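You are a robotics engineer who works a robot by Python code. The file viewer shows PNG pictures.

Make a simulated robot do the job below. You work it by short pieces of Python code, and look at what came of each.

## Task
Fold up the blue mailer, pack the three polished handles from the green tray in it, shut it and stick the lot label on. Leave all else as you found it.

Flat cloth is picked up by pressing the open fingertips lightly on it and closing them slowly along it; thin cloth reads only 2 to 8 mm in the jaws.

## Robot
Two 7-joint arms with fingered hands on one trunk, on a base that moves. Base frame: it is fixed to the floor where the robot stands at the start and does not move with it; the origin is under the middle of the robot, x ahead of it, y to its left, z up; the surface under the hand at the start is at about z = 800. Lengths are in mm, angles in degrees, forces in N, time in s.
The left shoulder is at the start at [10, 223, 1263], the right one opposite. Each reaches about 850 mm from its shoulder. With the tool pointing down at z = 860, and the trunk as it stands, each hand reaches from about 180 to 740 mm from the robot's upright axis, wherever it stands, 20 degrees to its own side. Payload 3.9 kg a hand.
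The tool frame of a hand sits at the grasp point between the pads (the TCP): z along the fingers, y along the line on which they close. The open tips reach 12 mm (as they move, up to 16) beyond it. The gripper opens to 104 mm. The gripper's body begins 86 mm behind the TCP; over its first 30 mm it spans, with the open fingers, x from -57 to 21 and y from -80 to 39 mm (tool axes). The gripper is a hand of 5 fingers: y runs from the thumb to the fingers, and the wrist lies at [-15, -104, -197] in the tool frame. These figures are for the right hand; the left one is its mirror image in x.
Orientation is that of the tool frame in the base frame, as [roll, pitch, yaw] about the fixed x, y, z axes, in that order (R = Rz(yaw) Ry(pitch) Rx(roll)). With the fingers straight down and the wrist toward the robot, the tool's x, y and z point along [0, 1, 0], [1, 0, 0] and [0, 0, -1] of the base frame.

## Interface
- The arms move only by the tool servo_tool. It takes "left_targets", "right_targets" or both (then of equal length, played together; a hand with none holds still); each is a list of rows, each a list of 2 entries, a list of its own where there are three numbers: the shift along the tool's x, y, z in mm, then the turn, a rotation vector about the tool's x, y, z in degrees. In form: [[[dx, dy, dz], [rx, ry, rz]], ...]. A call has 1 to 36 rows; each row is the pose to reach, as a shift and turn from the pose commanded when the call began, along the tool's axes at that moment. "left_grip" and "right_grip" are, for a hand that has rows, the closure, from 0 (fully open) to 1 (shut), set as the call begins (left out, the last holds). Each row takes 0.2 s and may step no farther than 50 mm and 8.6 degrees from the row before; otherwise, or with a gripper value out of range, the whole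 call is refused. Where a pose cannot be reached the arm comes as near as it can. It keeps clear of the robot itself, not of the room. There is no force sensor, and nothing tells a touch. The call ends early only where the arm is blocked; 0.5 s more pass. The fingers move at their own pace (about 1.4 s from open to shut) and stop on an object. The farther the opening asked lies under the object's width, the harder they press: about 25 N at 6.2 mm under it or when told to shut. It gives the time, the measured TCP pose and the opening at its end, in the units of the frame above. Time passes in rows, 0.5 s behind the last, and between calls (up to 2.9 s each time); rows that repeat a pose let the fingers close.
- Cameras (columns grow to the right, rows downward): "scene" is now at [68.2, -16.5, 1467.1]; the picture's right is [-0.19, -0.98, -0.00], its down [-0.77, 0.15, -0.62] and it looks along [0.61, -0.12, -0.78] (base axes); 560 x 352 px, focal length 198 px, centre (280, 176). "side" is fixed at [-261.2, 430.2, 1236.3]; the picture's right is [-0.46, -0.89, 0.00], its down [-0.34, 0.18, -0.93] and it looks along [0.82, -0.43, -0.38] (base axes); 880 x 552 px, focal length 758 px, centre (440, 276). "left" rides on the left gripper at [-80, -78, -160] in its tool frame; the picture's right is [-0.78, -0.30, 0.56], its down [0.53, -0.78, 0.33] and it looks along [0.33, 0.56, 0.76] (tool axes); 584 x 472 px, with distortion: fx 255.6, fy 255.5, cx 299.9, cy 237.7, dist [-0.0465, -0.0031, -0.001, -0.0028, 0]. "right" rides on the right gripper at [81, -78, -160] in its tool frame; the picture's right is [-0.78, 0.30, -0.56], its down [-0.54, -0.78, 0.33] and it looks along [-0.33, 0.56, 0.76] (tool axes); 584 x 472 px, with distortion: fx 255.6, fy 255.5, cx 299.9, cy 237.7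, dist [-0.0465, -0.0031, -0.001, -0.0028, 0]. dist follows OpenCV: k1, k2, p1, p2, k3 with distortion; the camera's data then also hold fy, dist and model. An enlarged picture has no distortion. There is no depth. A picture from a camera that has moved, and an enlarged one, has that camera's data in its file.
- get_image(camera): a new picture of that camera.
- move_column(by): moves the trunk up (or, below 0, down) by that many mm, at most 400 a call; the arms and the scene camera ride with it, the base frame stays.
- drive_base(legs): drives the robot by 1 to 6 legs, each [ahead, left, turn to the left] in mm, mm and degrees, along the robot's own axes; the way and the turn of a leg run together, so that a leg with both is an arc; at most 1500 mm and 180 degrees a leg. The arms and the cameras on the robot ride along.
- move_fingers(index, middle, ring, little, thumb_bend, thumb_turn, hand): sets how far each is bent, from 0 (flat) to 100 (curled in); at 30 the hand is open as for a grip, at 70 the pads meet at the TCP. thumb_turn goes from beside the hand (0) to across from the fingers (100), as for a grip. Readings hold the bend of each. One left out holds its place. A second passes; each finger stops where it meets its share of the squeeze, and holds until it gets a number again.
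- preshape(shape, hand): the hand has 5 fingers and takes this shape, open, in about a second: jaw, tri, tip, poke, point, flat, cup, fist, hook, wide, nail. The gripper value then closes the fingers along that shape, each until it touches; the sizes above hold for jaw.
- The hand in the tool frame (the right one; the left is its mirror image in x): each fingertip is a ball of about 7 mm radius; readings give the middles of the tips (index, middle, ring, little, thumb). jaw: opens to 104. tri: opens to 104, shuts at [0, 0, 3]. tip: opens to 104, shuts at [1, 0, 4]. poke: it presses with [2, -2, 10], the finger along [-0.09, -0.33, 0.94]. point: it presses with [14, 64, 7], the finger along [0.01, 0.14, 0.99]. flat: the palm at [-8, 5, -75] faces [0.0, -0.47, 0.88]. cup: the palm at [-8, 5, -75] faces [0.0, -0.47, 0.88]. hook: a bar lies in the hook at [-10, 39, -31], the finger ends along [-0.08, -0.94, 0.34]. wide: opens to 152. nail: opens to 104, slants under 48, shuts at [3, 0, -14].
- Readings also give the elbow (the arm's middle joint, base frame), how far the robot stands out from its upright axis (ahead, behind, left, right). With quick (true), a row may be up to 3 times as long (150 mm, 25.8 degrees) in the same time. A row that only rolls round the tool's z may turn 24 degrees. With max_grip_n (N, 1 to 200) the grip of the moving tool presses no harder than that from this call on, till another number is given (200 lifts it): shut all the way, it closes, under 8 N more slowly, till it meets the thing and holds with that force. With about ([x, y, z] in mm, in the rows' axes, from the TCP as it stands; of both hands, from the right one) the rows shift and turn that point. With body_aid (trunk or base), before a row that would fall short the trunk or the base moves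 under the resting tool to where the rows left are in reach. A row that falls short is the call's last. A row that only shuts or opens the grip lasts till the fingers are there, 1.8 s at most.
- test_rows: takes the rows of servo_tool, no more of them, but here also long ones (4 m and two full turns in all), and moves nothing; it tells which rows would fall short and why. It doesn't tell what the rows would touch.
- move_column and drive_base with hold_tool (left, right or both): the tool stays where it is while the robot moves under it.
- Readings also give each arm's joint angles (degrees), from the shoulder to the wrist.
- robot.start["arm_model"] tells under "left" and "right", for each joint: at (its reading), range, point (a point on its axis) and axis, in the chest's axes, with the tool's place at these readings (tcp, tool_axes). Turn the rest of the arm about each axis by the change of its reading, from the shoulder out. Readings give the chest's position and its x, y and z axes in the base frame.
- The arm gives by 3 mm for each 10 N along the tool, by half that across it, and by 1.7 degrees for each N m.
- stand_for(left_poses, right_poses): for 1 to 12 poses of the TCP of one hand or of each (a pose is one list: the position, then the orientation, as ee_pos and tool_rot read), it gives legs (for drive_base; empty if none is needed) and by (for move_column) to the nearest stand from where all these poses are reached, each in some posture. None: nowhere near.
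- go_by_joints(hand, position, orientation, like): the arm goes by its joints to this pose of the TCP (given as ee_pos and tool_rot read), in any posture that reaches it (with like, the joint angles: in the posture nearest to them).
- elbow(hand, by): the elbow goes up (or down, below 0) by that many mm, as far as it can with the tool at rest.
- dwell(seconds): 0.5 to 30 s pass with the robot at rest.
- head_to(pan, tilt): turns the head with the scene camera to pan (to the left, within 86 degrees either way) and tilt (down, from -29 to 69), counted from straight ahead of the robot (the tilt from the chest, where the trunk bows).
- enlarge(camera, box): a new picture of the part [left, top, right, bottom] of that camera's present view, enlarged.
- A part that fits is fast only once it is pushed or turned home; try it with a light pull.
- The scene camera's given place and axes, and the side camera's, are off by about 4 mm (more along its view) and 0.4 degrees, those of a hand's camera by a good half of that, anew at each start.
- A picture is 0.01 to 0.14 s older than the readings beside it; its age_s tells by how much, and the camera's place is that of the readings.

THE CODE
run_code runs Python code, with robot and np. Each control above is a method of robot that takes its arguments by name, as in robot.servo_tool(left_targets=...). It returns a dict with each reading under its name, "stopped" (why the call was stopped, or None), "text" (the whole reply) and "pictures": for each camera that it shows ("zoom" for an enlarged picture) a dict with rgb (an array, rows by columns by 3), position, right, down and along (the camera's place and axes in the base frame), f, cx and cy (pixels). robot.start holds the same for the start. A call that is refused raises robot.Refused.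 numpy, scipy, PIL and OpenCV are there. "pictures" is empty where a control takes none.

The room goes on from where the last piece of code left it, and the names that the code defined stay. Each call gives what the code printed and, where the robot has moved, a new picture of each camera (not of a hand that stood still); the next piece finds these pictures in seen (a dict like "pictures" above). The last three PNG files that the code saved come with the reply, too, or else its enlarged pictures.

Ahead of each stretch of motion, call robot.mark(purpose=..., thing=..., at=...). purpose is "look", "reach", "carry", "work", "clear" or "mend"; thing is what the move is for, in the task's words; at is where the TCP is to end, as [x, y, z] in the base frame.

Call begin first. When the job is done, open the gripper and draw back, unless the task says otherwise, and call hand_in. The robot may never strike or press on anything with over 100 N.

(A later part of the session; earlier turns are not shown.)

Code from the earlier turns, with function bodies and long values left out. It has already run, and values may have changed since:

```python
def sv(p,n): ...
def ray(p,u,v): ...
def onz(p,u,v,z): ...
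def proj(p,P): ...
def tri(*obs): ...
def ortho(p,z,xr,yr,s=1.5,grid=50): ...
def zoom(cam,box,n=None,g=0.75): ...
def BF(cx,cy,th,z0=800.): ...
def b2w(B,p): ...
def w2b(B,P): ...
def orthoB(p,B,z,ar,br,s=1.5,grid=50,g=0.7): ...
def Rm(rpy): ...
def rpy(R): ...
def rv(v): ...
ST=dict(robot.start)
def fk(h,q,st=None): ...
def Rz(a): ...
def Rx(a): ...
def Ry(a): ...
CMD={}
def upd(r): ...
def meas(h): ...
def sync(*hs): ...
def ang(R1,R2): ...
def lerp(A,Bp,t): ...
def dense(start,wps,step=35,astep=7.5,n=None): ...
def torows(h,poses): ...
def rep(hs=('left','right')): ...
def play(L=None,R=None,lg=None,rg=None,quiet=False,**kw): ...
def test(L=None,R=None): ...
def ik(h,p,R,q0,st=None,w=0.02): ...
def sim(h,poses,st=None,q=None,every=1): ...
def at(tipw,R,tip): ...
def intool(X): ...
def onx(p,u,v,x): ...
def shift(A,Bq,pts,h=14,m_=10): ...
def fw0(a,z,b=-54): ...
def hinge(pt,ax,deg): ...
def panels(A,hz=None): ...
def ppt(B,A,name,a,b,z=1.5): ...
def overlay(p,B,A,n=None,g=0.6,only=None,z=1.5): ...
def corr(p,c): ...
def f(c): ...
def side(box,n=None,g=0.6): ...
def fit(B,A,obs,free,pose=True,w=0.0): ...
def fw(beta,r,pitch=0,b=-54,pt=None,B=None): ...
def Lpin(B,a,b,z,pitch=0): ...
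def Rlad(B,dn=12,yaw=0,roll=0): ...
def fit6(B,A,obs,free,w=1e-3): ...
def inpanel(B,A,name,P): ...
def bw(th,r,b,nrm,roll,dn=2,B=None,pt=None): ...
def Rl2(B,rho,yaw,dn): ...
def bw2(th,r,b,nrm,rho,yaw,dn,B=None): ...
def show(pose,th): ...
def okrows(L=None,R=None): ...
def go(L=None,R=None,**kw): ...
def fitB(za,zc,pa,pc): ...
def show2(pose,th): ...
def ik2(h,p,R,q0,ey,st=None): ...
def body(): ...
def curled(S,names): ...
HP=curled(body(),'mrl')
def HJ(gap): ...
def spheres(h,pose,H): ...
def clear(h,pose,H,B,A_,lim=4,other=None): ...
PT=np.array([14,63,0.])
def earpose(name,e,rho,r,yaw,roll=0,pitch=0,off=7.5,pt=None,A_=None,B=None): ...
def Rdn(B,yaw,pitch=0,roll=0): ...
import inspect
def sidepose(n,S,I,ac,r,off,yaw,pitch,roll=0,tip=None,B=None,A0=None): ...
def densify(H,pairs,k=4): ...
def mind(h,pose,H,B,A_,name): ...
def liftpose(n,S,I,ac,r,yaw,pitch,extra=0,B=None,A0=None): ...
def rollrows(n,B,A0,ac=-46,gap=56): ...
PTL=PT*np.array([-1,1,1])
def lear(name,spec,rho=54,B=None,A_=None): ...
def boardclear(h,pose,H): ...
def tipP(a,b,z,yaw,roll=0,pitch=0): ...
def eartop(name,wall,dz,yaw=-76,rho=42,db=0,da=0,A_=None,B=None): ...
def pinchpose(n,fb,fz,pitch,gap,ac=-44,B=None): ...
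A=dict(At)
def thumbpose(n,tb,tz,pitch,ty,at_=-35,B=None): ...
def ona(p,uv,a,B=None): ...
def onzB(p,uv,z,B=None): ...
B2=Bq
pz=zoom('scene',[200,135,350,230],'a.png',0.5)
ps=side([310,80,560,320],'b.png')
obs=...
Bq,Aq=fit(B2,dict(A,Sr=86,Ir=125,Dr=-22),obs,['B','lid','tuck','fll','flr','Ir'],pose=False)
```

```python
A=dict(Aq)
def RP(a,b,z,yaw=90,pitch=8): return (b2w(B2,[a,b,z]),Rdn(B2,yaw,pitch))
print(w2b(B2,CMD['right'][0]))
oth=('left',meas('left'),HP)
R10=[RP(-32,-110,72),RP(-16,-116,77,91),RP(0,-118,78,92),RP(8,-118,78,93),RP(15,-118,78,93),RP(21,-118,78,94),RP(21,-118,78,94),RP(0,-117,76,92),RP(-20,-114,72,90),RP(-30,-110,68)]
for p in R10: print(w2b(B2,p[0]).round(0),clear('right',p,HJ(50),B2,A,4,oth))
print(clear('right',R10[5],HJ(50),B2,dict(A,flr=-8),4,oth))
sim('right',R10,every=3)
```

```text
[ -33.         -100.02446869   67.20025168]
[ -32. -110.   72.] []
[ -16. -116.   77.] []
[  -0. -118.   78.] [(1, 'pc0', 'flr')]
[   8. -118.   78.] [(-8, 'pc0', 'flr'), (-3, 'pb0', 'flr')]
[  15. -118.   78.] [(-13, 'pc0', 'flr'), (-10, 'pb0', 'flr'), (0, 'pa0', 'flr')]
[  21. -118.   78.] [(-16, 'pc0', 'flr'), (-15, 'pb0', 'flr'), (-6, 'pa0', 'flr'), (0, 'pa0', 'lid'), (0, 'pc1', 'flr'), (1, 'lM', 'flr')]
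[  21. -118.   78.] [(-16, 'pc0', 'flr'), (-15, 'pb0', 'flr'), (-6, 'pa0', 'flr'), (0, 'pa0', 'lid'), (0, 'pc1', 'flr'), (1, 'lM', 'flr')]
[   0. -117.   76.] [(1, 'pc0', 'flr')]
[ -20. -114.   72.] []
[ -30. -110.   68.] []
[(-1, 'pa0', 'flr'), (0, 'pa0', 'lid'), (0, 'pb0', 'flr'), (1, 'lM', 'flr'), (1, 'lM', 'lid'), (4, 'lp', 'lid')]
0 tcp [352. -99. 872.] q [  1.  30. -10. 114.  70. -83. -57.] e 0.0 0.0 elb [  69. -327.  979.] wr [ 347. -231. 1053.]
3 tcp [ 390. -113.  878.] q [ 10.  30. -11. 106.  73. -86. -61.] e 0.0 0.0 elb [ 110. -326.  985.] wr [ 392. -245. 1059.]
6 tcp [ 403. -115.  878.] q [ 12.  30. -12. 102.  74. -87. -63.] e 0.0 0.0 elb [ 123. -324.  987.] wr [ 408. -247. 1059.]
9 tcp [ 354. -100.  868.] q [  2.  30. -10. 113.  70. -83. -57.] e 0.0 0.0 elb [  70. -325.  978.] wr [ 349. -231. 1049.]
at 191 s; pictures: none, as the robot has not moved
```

```python
R10=R10[:5]+[RP(20,-119,78,94),RP(24,-120,78,95)]
robot.mark(purpose='mend',thing='right lid flap caught on the side wall of the blue mailer',at=R10[-1][0].tolist())
r=go(R=R10); rep(['left'])
pz=zoom('scene',[200,135,350,260],'a.png',0.5)
ps=side([250,230,640,460],'b.png')
pl=zoom('left',[140,0,360,190],'c.png',0.45)
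```

```text
right pos [ 404.7 -118.3  876.6] rpy [171.9  -0.2 176.2] err [-0.8 -0.8 -1.4] aerr 0.4 gap 40.9 
   q [12.8, 30.6, -12.5, 101.9, 75.2, -87.3, -63.7] elbow [127.3, -326.9, 992.7] 
   bend [45.0, 47.0, 47.0, 43.0, 61.0, 100.0] tips [[6.0, 39.9, 2.5], [-10.1, 37.6, 2.9], [-28.0, 38.0, 0.5], [-42.9, 44.2, -12.6], [-1.7, -15.9, 0.7]]
left pos [385.6  68.7 815.1] rpy [-1.733e+02 -1.000e-01  1.200e+01] err [-1.2  0.1  4.8] aerr 1.3 gap 0.0 
   q [76.9, 24.9, -119.2, 100.4, 62.7, -29.1, 11.3] elbow [340.0, 405.4, 1184.7] 
   bend [28.0, 100.0, 100.0, 100.0, 99.0, 87.0] tips [[-14.3, 63.1, -0.5], [10.1, -6.2, -58.3], [24.7, -9.7, -63.1], [36.3, -9.5, -66.7], [-17.7, 30.9, -27.0]]
at 193 s; pictures: scene, right, left, side, a.png, b.png, c.png
```

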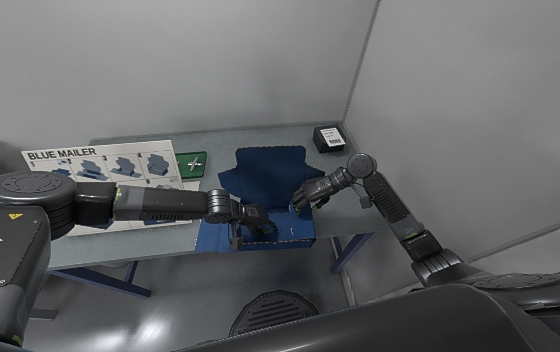

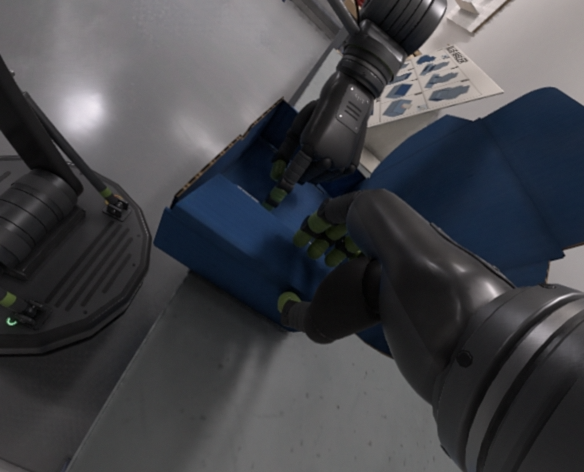

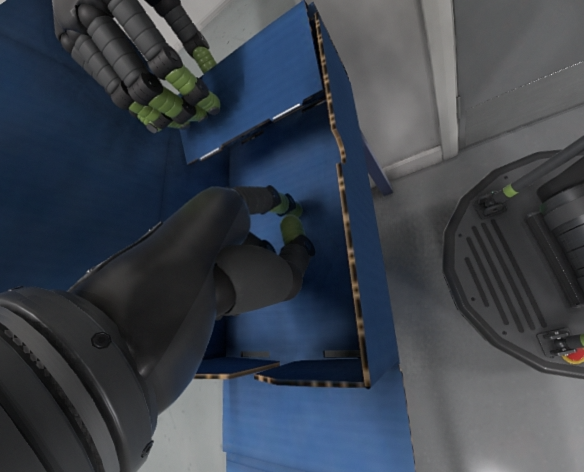

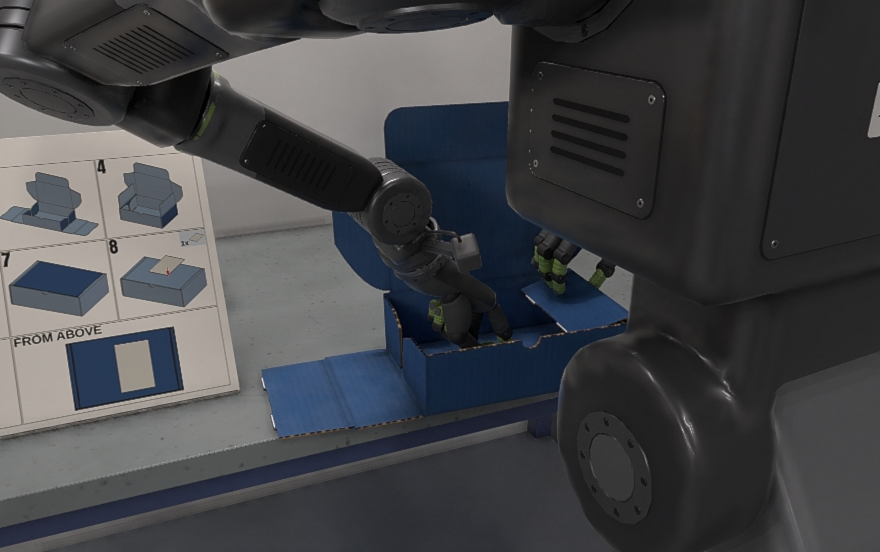

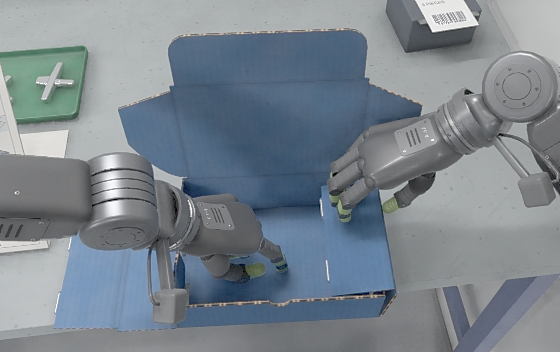

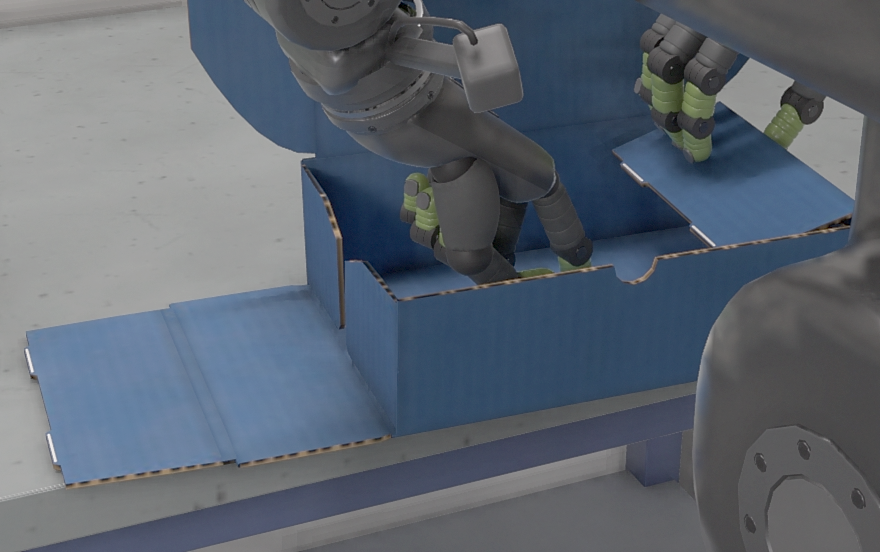

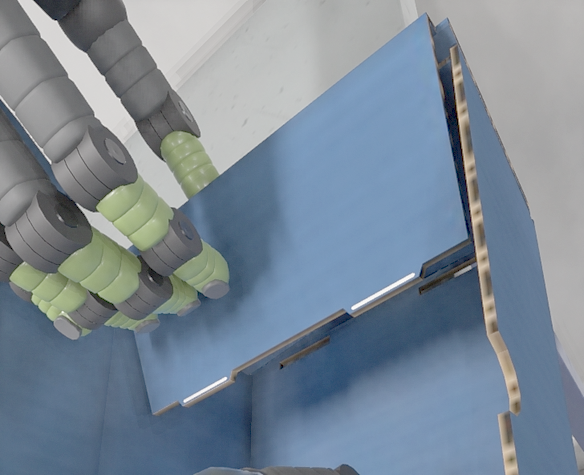

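```python
R11=[RP(4,-120,78,93),RP(-16,-119,76,91),RP(-30,-117,71),thumbpose('r',131,62,8,-18,-33),thumbpose('r',125,61,8,-18,-33),thumbpose('r',120.5,61,8,-18,-33)]
print([w2b(B2,p[0]).round(0) for p in R11])
robot.mark(purpose='work',thing='right side wall of the blue mailer',at=R11[-1][0].tolist())
r=go(R=R11); rep(['left'])
p,R=meas('right'); print([w2b(B2,p+R@t).round(1).tolist() for t in ST['right_fingertips']])
pr=zoom('right',[222,230,282,280],'a.png',0.38)
ps=side([250,230,640,460],'b.png')
pz=zoom('scene',[200,135,350,260],'c.png',0.5)
```

```text
[array([   4., -120.,   78.]), array([ -16., -119.,   76.]), array([ -30., -117.,   71.]), array([ -33., -113.,   67.]), array([ -33., -107.,   66.]), array([ -33., -103.,   66.])]
right pos [351.9 -94.4 864.9] rpy [ 1.722e+02 -1.000e-01  1.716e+02] err [ 0.3 -2.2 -0.9] aerr 0.2 gap 45.5 
   q [1.1, 30.0, -11.0, 114.1, 69.1, -82.1, -56.8] elbow [71.2, -324.6, 978.3] 
   bend [45.0, 47.0, 47.0, 43.0, 53.0, 99.0] tips [[6.0, 39.9, 2.5], [-11.2, 36.1, 3.3], [-28.0, 38.0, 0.5], [-42.9, 44.2, -12.6], [3.2, -20.1, 3.1]]
left pos [386.1  65.2 815.7] rpy [-1.734e+02 -1.000e-01  1.200e+01] err [-0.7 -3.4  5.4] aerr 1.4 gap 0.0 
   q [77.0, 24.9, -119.1, 100.5, 62.7, -29.1, 11.3] elbow [340.0, 405.4, 1184.7] 
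   bend [28.0, 100.0, 100.0, 100.0, 99.0, 87.0] tips [[-13.2, 62.8, 1.8], [10.1, -6.2, -58.3], [24.7, -9.7, -63.1], [36.3, -9.5, -66.7], [-17.7, 30.9, -27.0]]
[[-38.5, -65.2, 67.8], [-21.3, -68.9, 66.5], [-4.5, -67.3, 69.5], [10.4, -62.9, 83.3], [-35.6, -124.6, 59.1]]
at 195 s; pictures: scene, right, side, a.png, b.png, c.png
```

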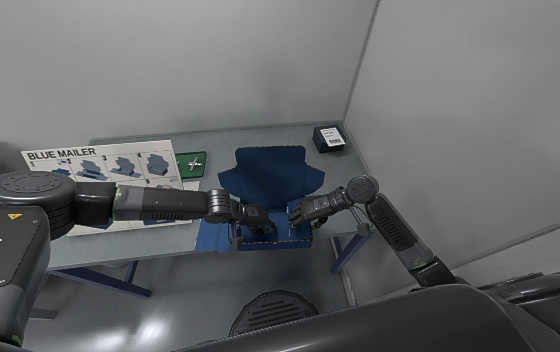

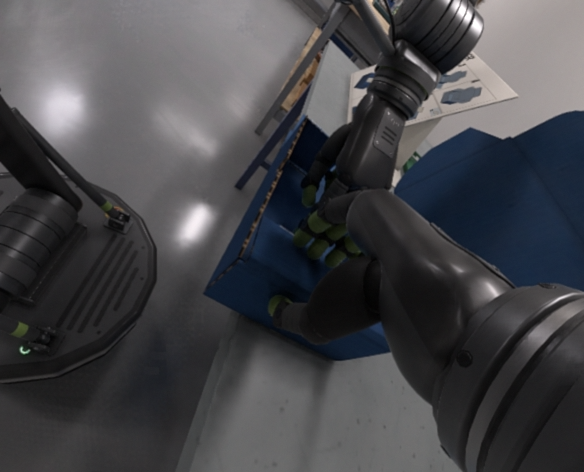

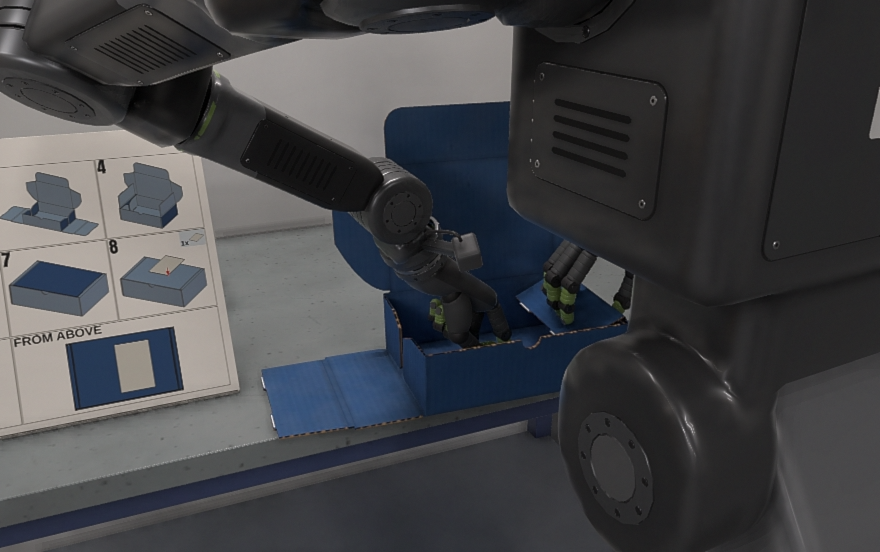

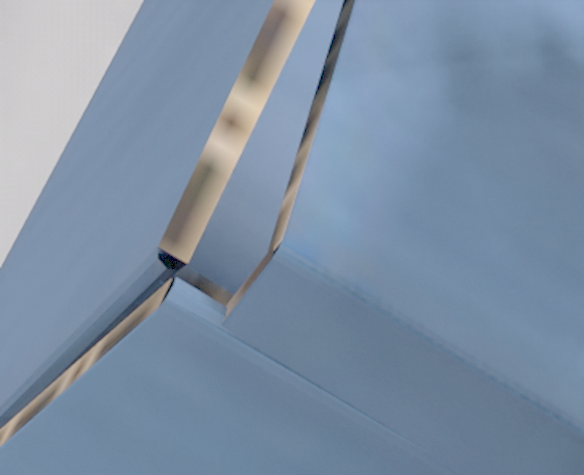

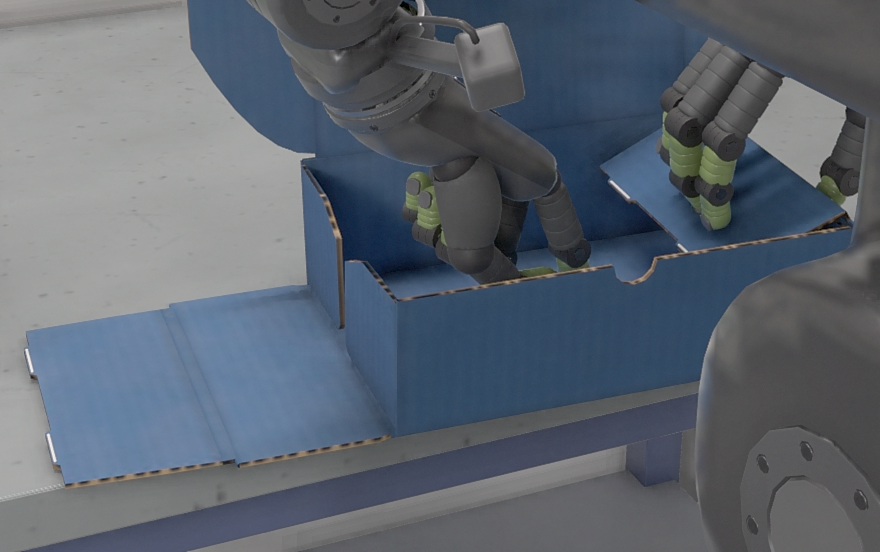

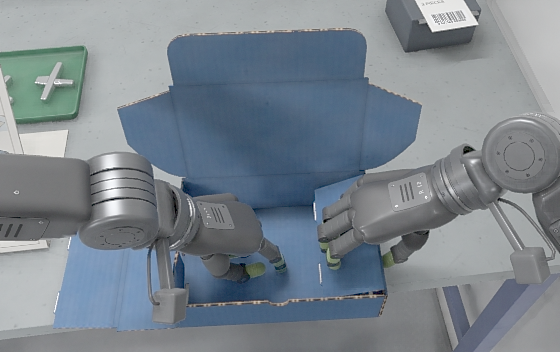

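```python
R12=[thumbpose('r',120.5,58,4,-18,-33),thumbpose('r',120.5,54,0,-18,-33),thumbpose('r',120.5,50,-3,-18,-33),thumbpose('r',120.7,46,-5,-18,-33)]
print([w2b(B2,p[0]+p[1]@[6,38.5,3]).round(0) for p in R12])
robot.mark(purpose='work',thing='right inner wall of the blue mailer, tabs into slots',at=R12[-1][0].tolist())
r=go(R=R12); rep(['left'])
p,R=meas('right'); print([w2b(B2,p+R@t).round(1).tolist() for t in ST['right_fingertips']])
pr=zoom('right',[235,205,305,265],'a.png',0.38)
pl=zoom('left',[140,0,360,190],'b.png',0.45)
pr2=zoom('right',[205,150,345,320],'c.png',0.42)
```

```text
[array([-39., -64.,  61.]), array([-39., -64.,  53.]), array([-39., -64.,  46.]), array([-39., -64.,  40.])]
right pos [352.5 -92.6 847.2] rpy [-1.750e+02 -1.000e-01  1.714e+02] err [ 0.8 -0.8  0.5] aerr 0.1 gap 44.4 
   q [6.3, 29.3, -20.1, 114.8, 55.6, -86.8, -48.1] elbow [94.8, -317.0, 976.7] 
   bend [45.0, 47.0, 47.0, 43.0, 60.0, 100.0] tips [[6.0, 39.9, 2.5], [-10.2, 38.5, 2.4], [-28.0, 38.0, 0.5], [-42.9, 44.2, -12.6], [3.5, -19.2, 2.1]]
left pos [386.7  67.9 815. ] rpy [-1.733e+02 -1.000e-01  1.210e+01] err [-0.1 -0.7  4.7] aerr 1.3 gap 95.6 
   q [77.0, 24.8, -119.1, 100.4, 62.6, -29.3, 11.5] elbow [340.0, 405.4, 1184.7] 
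   bend [30.0, 100.0, 100.0, 100.0, 99.0, 87.0] tips [[-13.7, 62.0, -0.9], [10.1, -6.2, -58.3], [24.7, -9.7, -63.1], [36.3, -9.5, -66.7], [-17.7, 30.9, -27.0]]
[[-38.0, -63.7, 41.2], [-21.8, -65.1, 41.4], [-4.0, -65.5, 43.3], [10.9, -58.2, 55.8], [-35.6, -122.5, 46.8]]
at 196 s; pictures: scene, right, left, side, a.png, b.png, c.png
```

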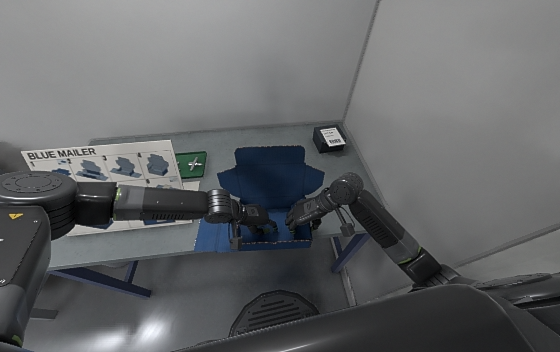

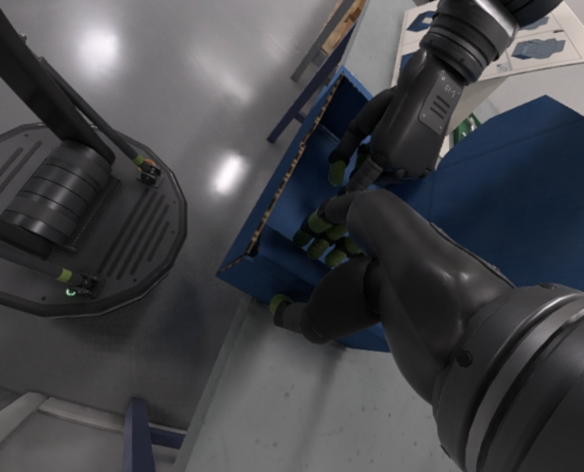

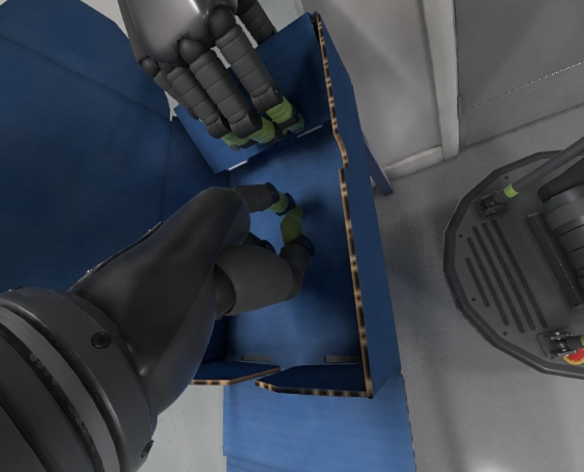

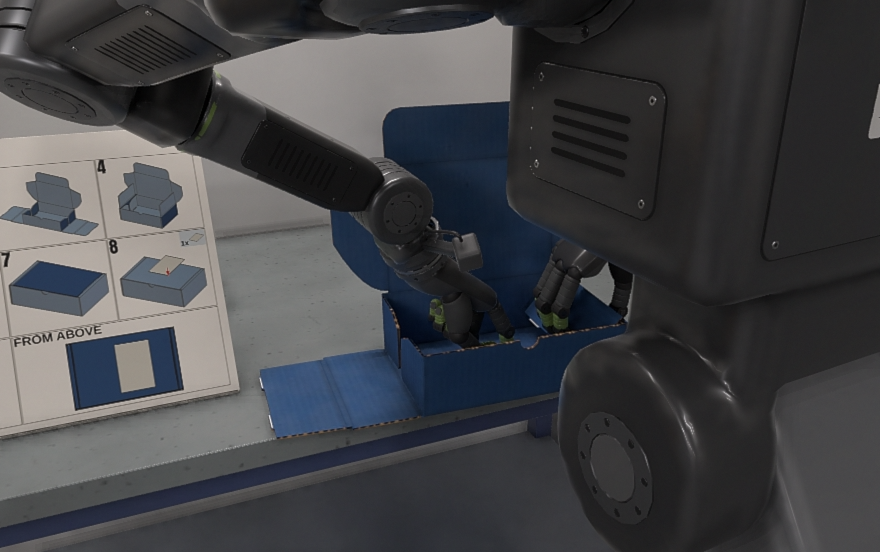

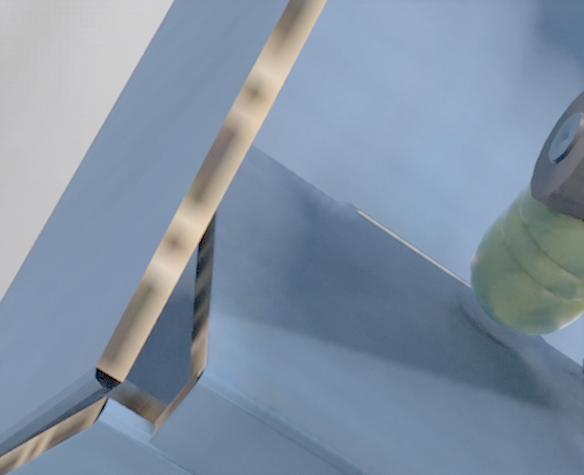

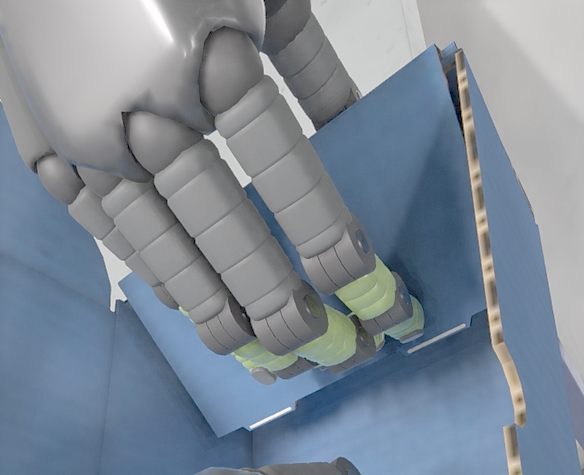

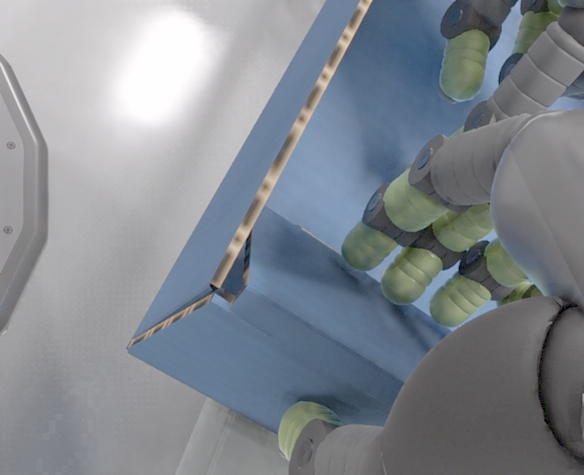

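```python
print(w2b(B2,CMD['right'][0]))
R13=[RP(-33,-104,40,90,-4),RP(-33,-106,34,90,-3),RP(-33,-108,30,90,-1),RP(-33,-109.5,28,90,0),RP(-33,-110,27,90,0),RP(-33,-110,27,90,0),RP(-33,-110,27,90,0)]
r=go(R=R13,rg=1.0); rep(['left'])
p,R=meas('right'); print([w2b(B2,p+R@t).round(1).tolist() for t in ST['right_fingertips']])
pr=zoom('right',[235,205,305,265],'a.png',0.38)
pl=zoom('left',[140,0,360,190],'b.png',0.45)
pz=zoom('scene',[225,190,335,257],'c.png',0.55)
```

```text
[ -33.         -102.56803723   46.72244444]
right pos [350.  -99.5 826.4] rpy [-1.798e+02  1.000e-01  1.715e+02] err [-0.6 -0.3 -0.6] aerr 0.2 gap 33.7 
   q [2.2, 30.2, -17.1, 111.4, 60.4, -80.8, -55.3] elbow [75.4, -324.6, 978.6] 
   bend [54.0, 52.0, 55.0, 55.0, 63.0, 100.0] tips [[5.7, 27.8, 4.2], [-10.9, 30.4, 3.9], [-28.4, 26.3, 0.3], [-41.7, 28.9, -11.8], [-0.7, -13.2, 1.9]]
left pos [386.4  68.9 816.3] rpy [-1.734e+02 -1.000e-01  1.200e+01] err [-0.4  0.3  6. ] aerr 1.4 gap 95.6 
   q [77.0, 24.9, -119.1, 100.5, 62.7, -29.1, 11.4] elbow [340.0, 405.4, 1184.7] 
   bend [29.0, 100.0, 100.0, 100.0, 99.0, 87.0] tips [[-14.3, 61.2, 0.4], [10.1, -6.2, -58.3], [24.7, -9.7, -63.1], [36.3, -9.5, -66.7], [-17.7, 30.9, -27.0]]
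[[-39.2, -82.6, 22.1], [-22.6, -80.0, 22.4], [-5.1, -84.1, 26.1], [8.1, -81.5, 38.2], [-32.8, -123.6, 24.5]]
at 198 s; pictures: scene, right, side, a.png, b.png, c.png
```

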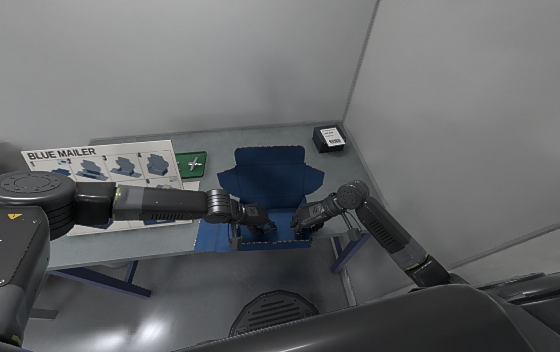

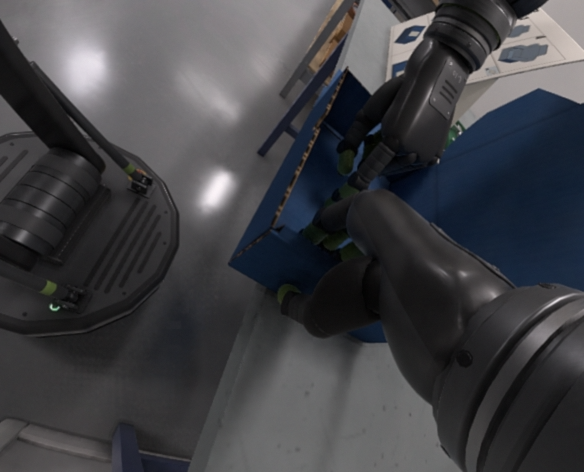

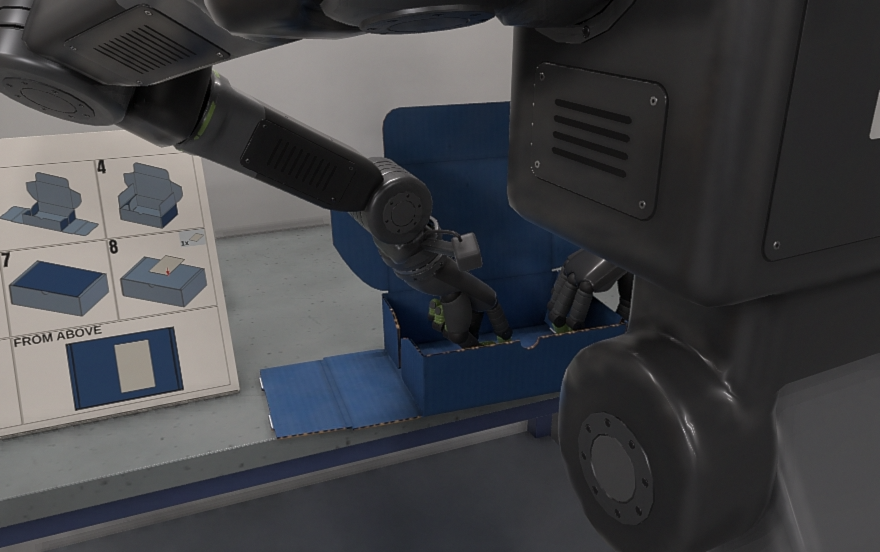

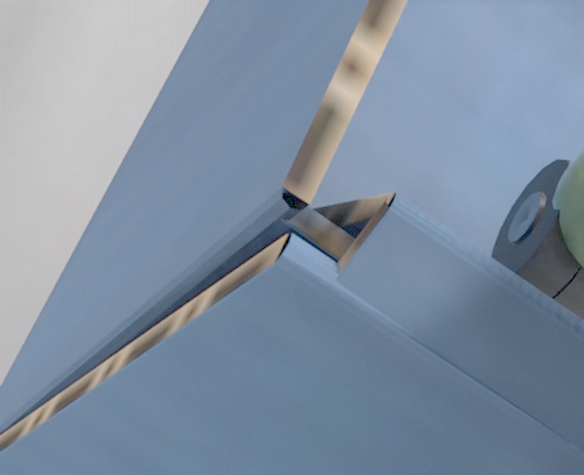

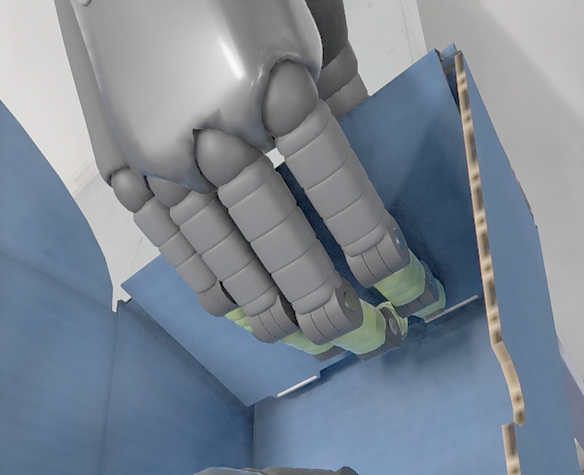

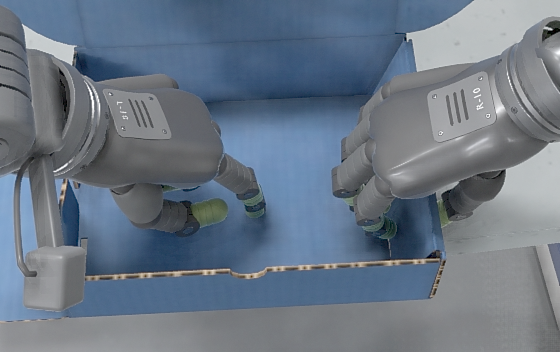

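```python
r=upd(robot.dwell(seconds=1.0)); rep(['right'])
pl=zoom('left',[140,0,360,190],'b.png',0.45)
```

```text
right pos [ 350.  -102.   825.5] rpy [-179.7    0.   171.6] err [-0.6 -2.8 -1.5] aerr 0.3 gap 16.0 
   q [2.1, 30.4, -17.1, 111.3, 60.4, -80.8, -55.5] elbow [73.9, -324.6, 977.3] 
   bend [64.0, 64.0, 63.0, 63.0, 74.0, 100.0] tips [[6.2, 16.7, 3.6], [-11.5, 16.8, 2.3], [-26.8, 16.2, 0.8], [-42.2, 17.4, -12.5], [0.9, -2.2, -0.1]]
at 201 s; pictures: scene, right, left, side, b.png
```

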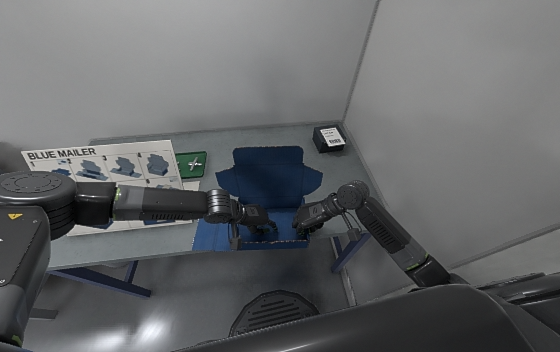

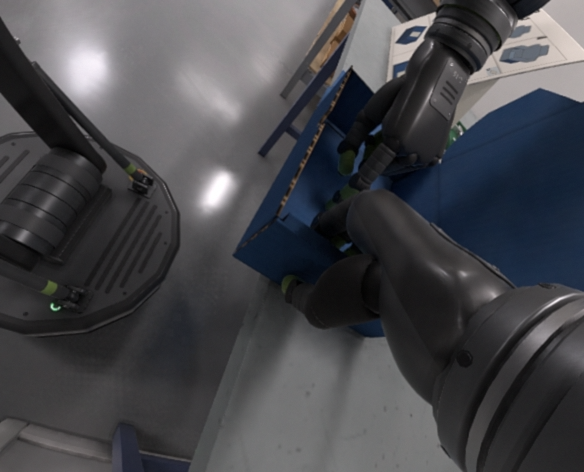

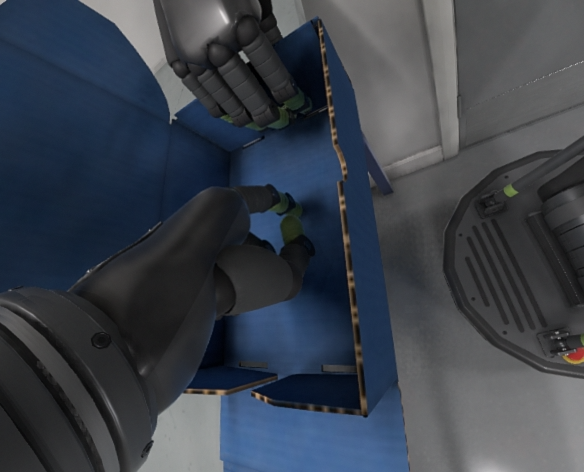

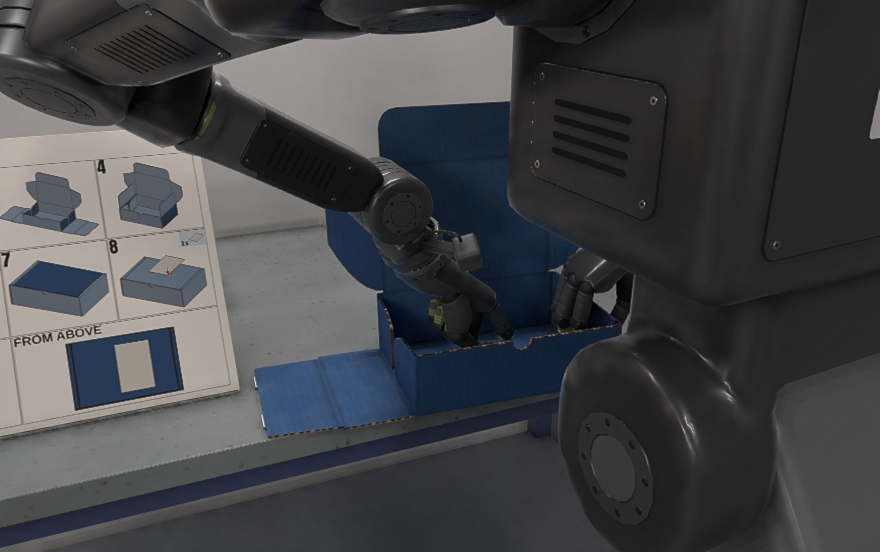

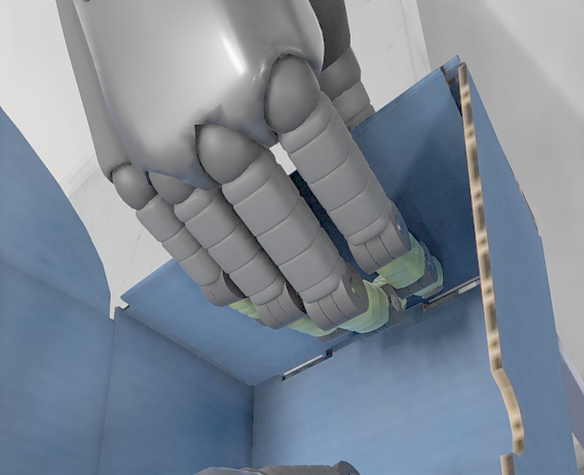

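```python
pl=zoom('left',[225,115,285,165],'a.png',0.38)
pl2=zoom('left',[280,85,340,135],'b.png',0.38)
pz=zoom('scene',[160,165,340,262],'c.png',0.55)
```

```text
at 201 s; pictures: a.png, b.png, c.png
```

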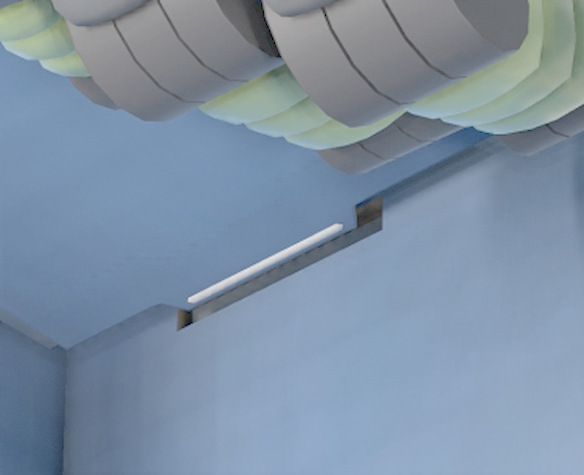

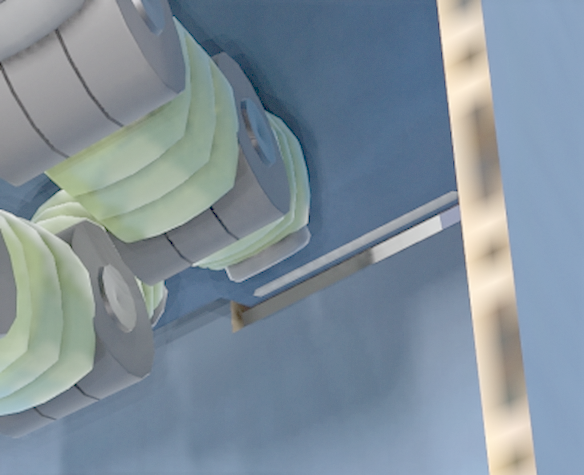

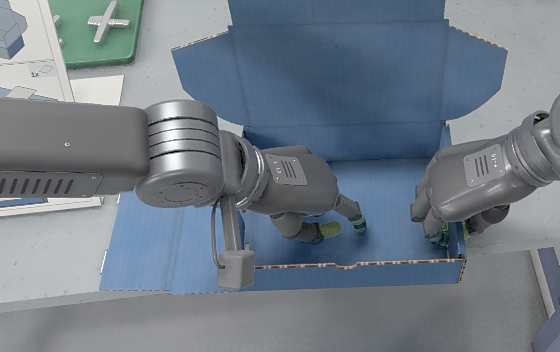

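```python
pr=zoom('right',[255,190,315,240],'a.png',0.38)
ps=side([520,260,640,360],'b.png',0.5)
pl2=zoom('left',[295,0,345,45],'c.png',0.38)
p,R=meas('right'); print([w2b(B2,p+R@t).round(1).tolist() for t in ST['right_fingertips']])
```

```text
[[-39.4, -96.2, 21.8], [-21.7, -96.1, 23.1], [-6.4, -96.6, 24.6], [9.0, -95.3, 37.9], [-34.1, -115.1, 25.6]]
at 201 s; pictures: a.png, b.png, c.png
```

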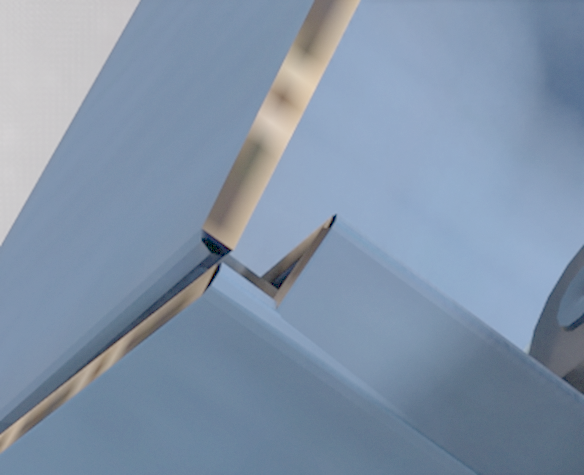

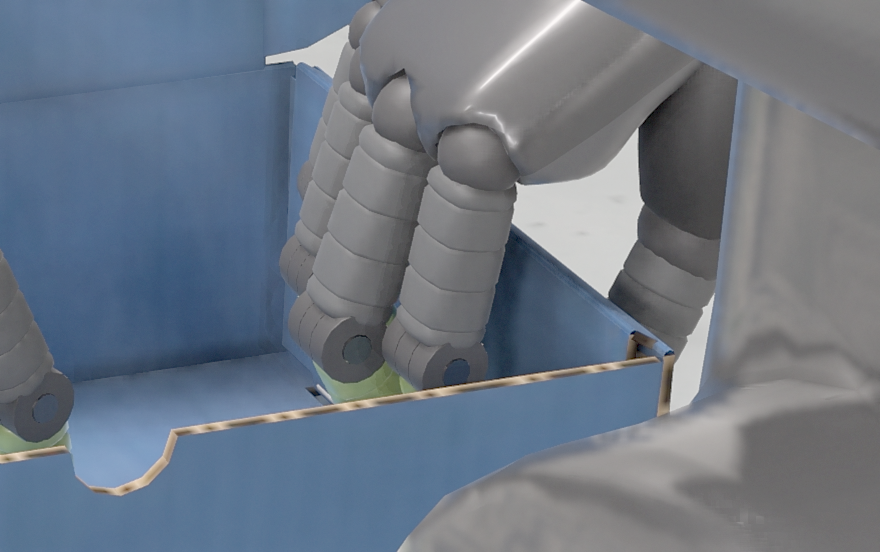

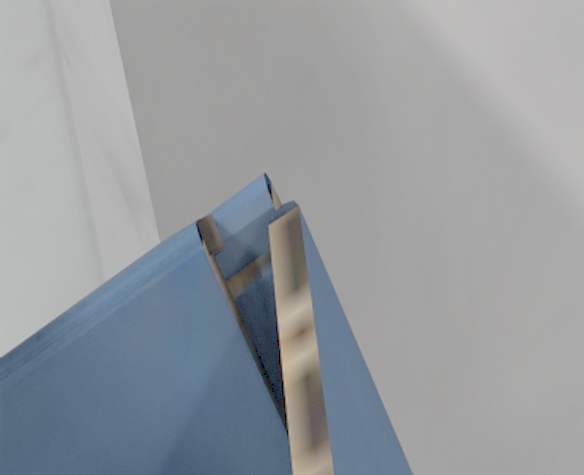

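```python
ps2=side([240,230,640,460],'b.png')
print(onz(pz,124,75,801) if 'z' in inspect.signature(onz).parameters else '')
```

```text
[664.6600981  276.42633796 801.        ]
at 201 s; pictures: b.png
```

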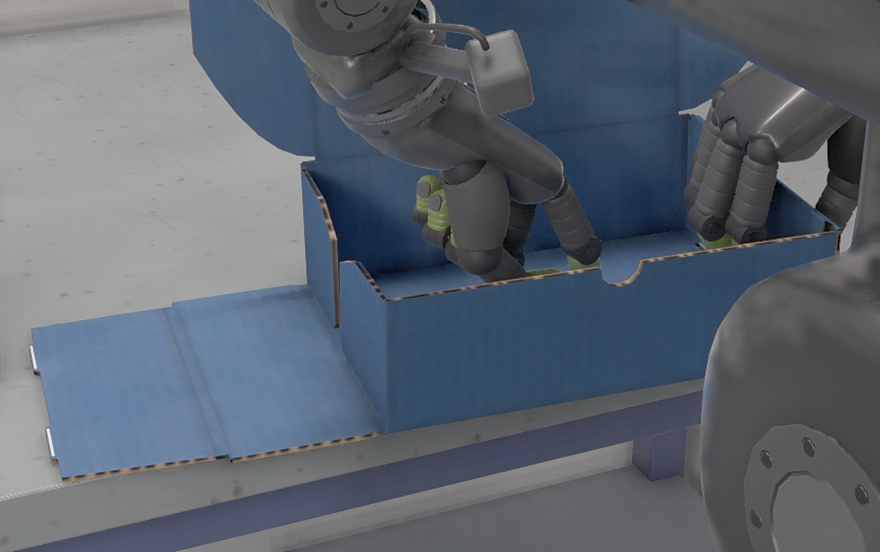

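```python
obs=[(ps2,'F',(-148,114.5,1.5),np.array([387,299.])),(ps2,'Sl',(-77.5,118,1.5),np.array([381,434.])),(ps2,'Sl',(77.5,118,1.5),np.array([305,286.])),(ps2,'F',(-148,10,1.5),np.array([600,269.])),(ps2,'F',(-148,-10,1.5),np.array([643,261.])),(ps2,'Il',(-71,264.5,1.5),np.array([64,479.])),(ps2,'Il',(71,264.5,1.5),np.array([32,331.])),(ps2,'Sl',(-77.5,189,1.5),np.array([231,459.])),(ps2,'B',(148,114.5,1.5),np.array([303,164.])),(ps2,'F',(-148,-114.5,1.5),np.array([834,233.])),(ps2,'B',(148,-114.5,1.5),np.array([690,115.])),(ps2,'eBl',(79.5,187,1.5),np.array([338,326.])),(ps2,'eFl',(-129,187,1.5),np.array([342,262.])),
(pz,'F',(-148,-114.5,1.5),np.array([463,260.])),(pz,'Il',(-71,264.5,1.5),np.array([100,290.])),(pz,'flr',(269,-168.5,1.5),np.array([508,50.])),(pz,'fll',(269,168.5,1.5),np.array([172,50.])),(pz,'lid',(297,107,1.5),np.array([227,28.])),(pz,'lid',(297,-107,1.5),np.array([451,20.]))]
Bq,Aq=fit(B2,dict(A,Sr=90,Ir=180,Dr=0,eBr=90,eFr=90),obs,['F','B','eFl','eBl','lid','flr','fll'])
B2=Bq; A=dict(Aq); overlay(pz,B2,A,'c.png')
Bn=BF(395,-10,-4.0)
def carry(pose,B0,B1): return (b2w(B1,w2b(B0,pose[0])),B1['R']@B0['R'].T@pose[1])
print(w2b(B2,meas('right')[0]),w2b(B2,CMD['right'][0]),b2w(B2,[71,268,0]))
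```

```text
B [400.3  12.8] -9.32 {'F': 87.9, 'B': 83.8, 'eBr': 90.0, 'lid': -0.5, 'flr': 12.5, 'eFr': 90.0, 'Sr': 90.0, 'Ir': 180.0, 'Dr': 0.0, 'eBl': 89.2, 'eFl': 89.1, 'tuck': 0.4, 'fll': 1.0} res mm [0.2, 0.2, -0.2, 0.1, -1.8, 0.4, 0.2, -1.1, -1.8, -0.1, -0.8, 1.7, -0.1, 1.1, 0.2, 0.8, -1.2, -1.3, -0.2, -1.1, -2.3, -1.4, 0.3, 2.0, -0.0, -0.2, 1.3, 1.4, 0.6, -0.2, 2.3, 0.1, 0.6, 0.2, 3.0, -1.2, -0.5, 1.4]
[ -31.0787588  -121.40096363   25.5       ] [ -30.94818733 -118.50350626   27.        ] [513.7724566  265.73871966 800.        ]
at 201 s; pictures: c.png
```

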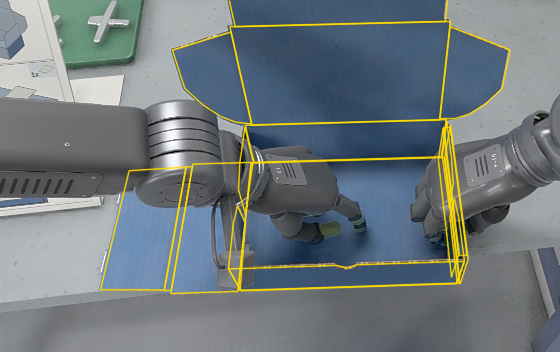

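```python
p0,R0=CMD['right']; pm=meas('right')[0]
base_p=np.r_[pm[:2]+[0.6,0],p0[2]]
seat=[(base_p+[0,0,-3],R0@Rx(0)),(base_p+[0,0,-5],R0)]
Rp=Rdn(B2,90.8,-3); seat[1]=(seat[1][0],Rp)
g0=(base_p+[0,0,0.5],R0); g1=carry(g0,B2,Bn)
Rr=seat+[seat[1],g0]+dense(g0,[g1],8,2)
Bs=B2; B2=Bn
pre0=sidepose('l',0,0,-100,22,-50,30,22,tip=PT)[0]
B2=Bs
Ll=[CMD['left'],CMD['left']]+dense(CMD['left'],[tipP(-14,2,45,-70,0,-6),tipP(-20,40,88,-64,0,0),tipP(-45,120,96,-52,0,8),pre0],42,8)
print(len(Ll),len(Rr))
for p in Ll: print(w2b(B2,p[0]+p[1]@PTL).round(0),clear('left',p,HP,B2,A,8),clear('left',p,HP,Bn,A,8))
sim('left',Ll,every=3)
robot.mark(purpose='carry',thing='blue mailer: seat the right tabs and slide it so the left panel overhangs',at=g1[0].tolist())
r=go(L=Ll,R=Rr)
ps2=side([240,230,640,460],'b.png'); overlay(ps2,Bn,A,'b.png')
pz=zoom('scene',[160,165,340,262],'c.png',0.55); overlay(pz,Bn,A,'c.png')
```

```text
11 8
[-13. -10.   2.] [(-8, 'iT', 'base'), (-6, 'iT', 'table')] [(-8, 'iT', 'base'), (-6, 'iT', 'table')]
[-13. -10.   2.] [(-8, 'iT', 'base'), (-6, 'iT', 'table')] [(-8, 'iT', 'base'), (-6, 'iT', 'table')]
[-14.   0.  40.] [] []
[-18.  25.  71.] [] []
[-25.  56.  90.] [] []
[-36.  92.  93.] [] []
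[-49. 123.  93.] [] []
[-66. 138.  82.] [] []
[-84. 153.  72.] [] []
[-102.  169.   61.] [] []
[-121.  185.   50.] [] []
0 tcp [387.  69. 810.] q [  77.   24. -120.   99.   64.  -30.   11.] e 0.0 0.0 elb [ 341.  397. 1184.] wr [ 386.  146. 1020.]
3 tcp [385. 105. 874.] q [  83.   36. -118.  111.   65.  -28.   10.] e 0.0 0.0 elb [ 315.  462. 1219.] wr [ 375.  202. 1075.]
6 tcp [353. 203. 884.] q [  68.   65. -109.  125.   39.  -21.   24.] e 0.0 0.0 elb [ 184.  572. 1199.] wr [ 298.  326. 1063.]
9 tcp [291. 245. 841.] q [ 11.  74. -73. 129. -40. -24.  86.] e 0.0 0.0 elb [  70.  592. 1158.] wr [176. 361. 994.]
10 tcp [270. 259. 826.] q [  2.  74. -72. 127. -62. -32. 106.] e 0.0 0.0 elb [  54.  592. 1155.] wr [137. 367. 970.]
left pos [266.9 260.4 827.8] rpy [157.7   0.2  55.9] err [-3.   1.2  1.4] aerr 0.4 gap 0.0 
   q [8.2, 75.3, -80.0, 127.3, -64.3, -33.7, 109.0] elbow [62.4, 595.2, 1162.8] 
   bend [29.0, 100.0, 100.0, 100.0, 99.0, 87.0] tips [[-13.4, 63.1, 0.2], [10.1, -6.2, -58.3], [24.7, -9.7, -63.1], [36.3, -9.5, -66.7], [-17.7, 30.9, -27.0]]
right pos [ 355.  -128.2  826.5] rpy [179.8   0.  176.9] err [-1.1  0.7 -1. ] aerr 0.2 gap 14.1 
   q [3.9, 33.2, -15.2, 107.5, 67.0, -83.5, -63.3] elbow [83.7, -337.1, 987.6] 
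   bend [62.0, 64.0, 65.0, 64.0, 74.0, 100.0] tips [[7.0, 16.7, 3.7], [-11.5, 16.8, 2.3], [-28.3, 15.2, -0.1], [-43.1, 17.0, -11.0], [1.3, -1.2, 0.9]]
at 204 s; pictures: scene, right, left, side, b.png, c.png
```

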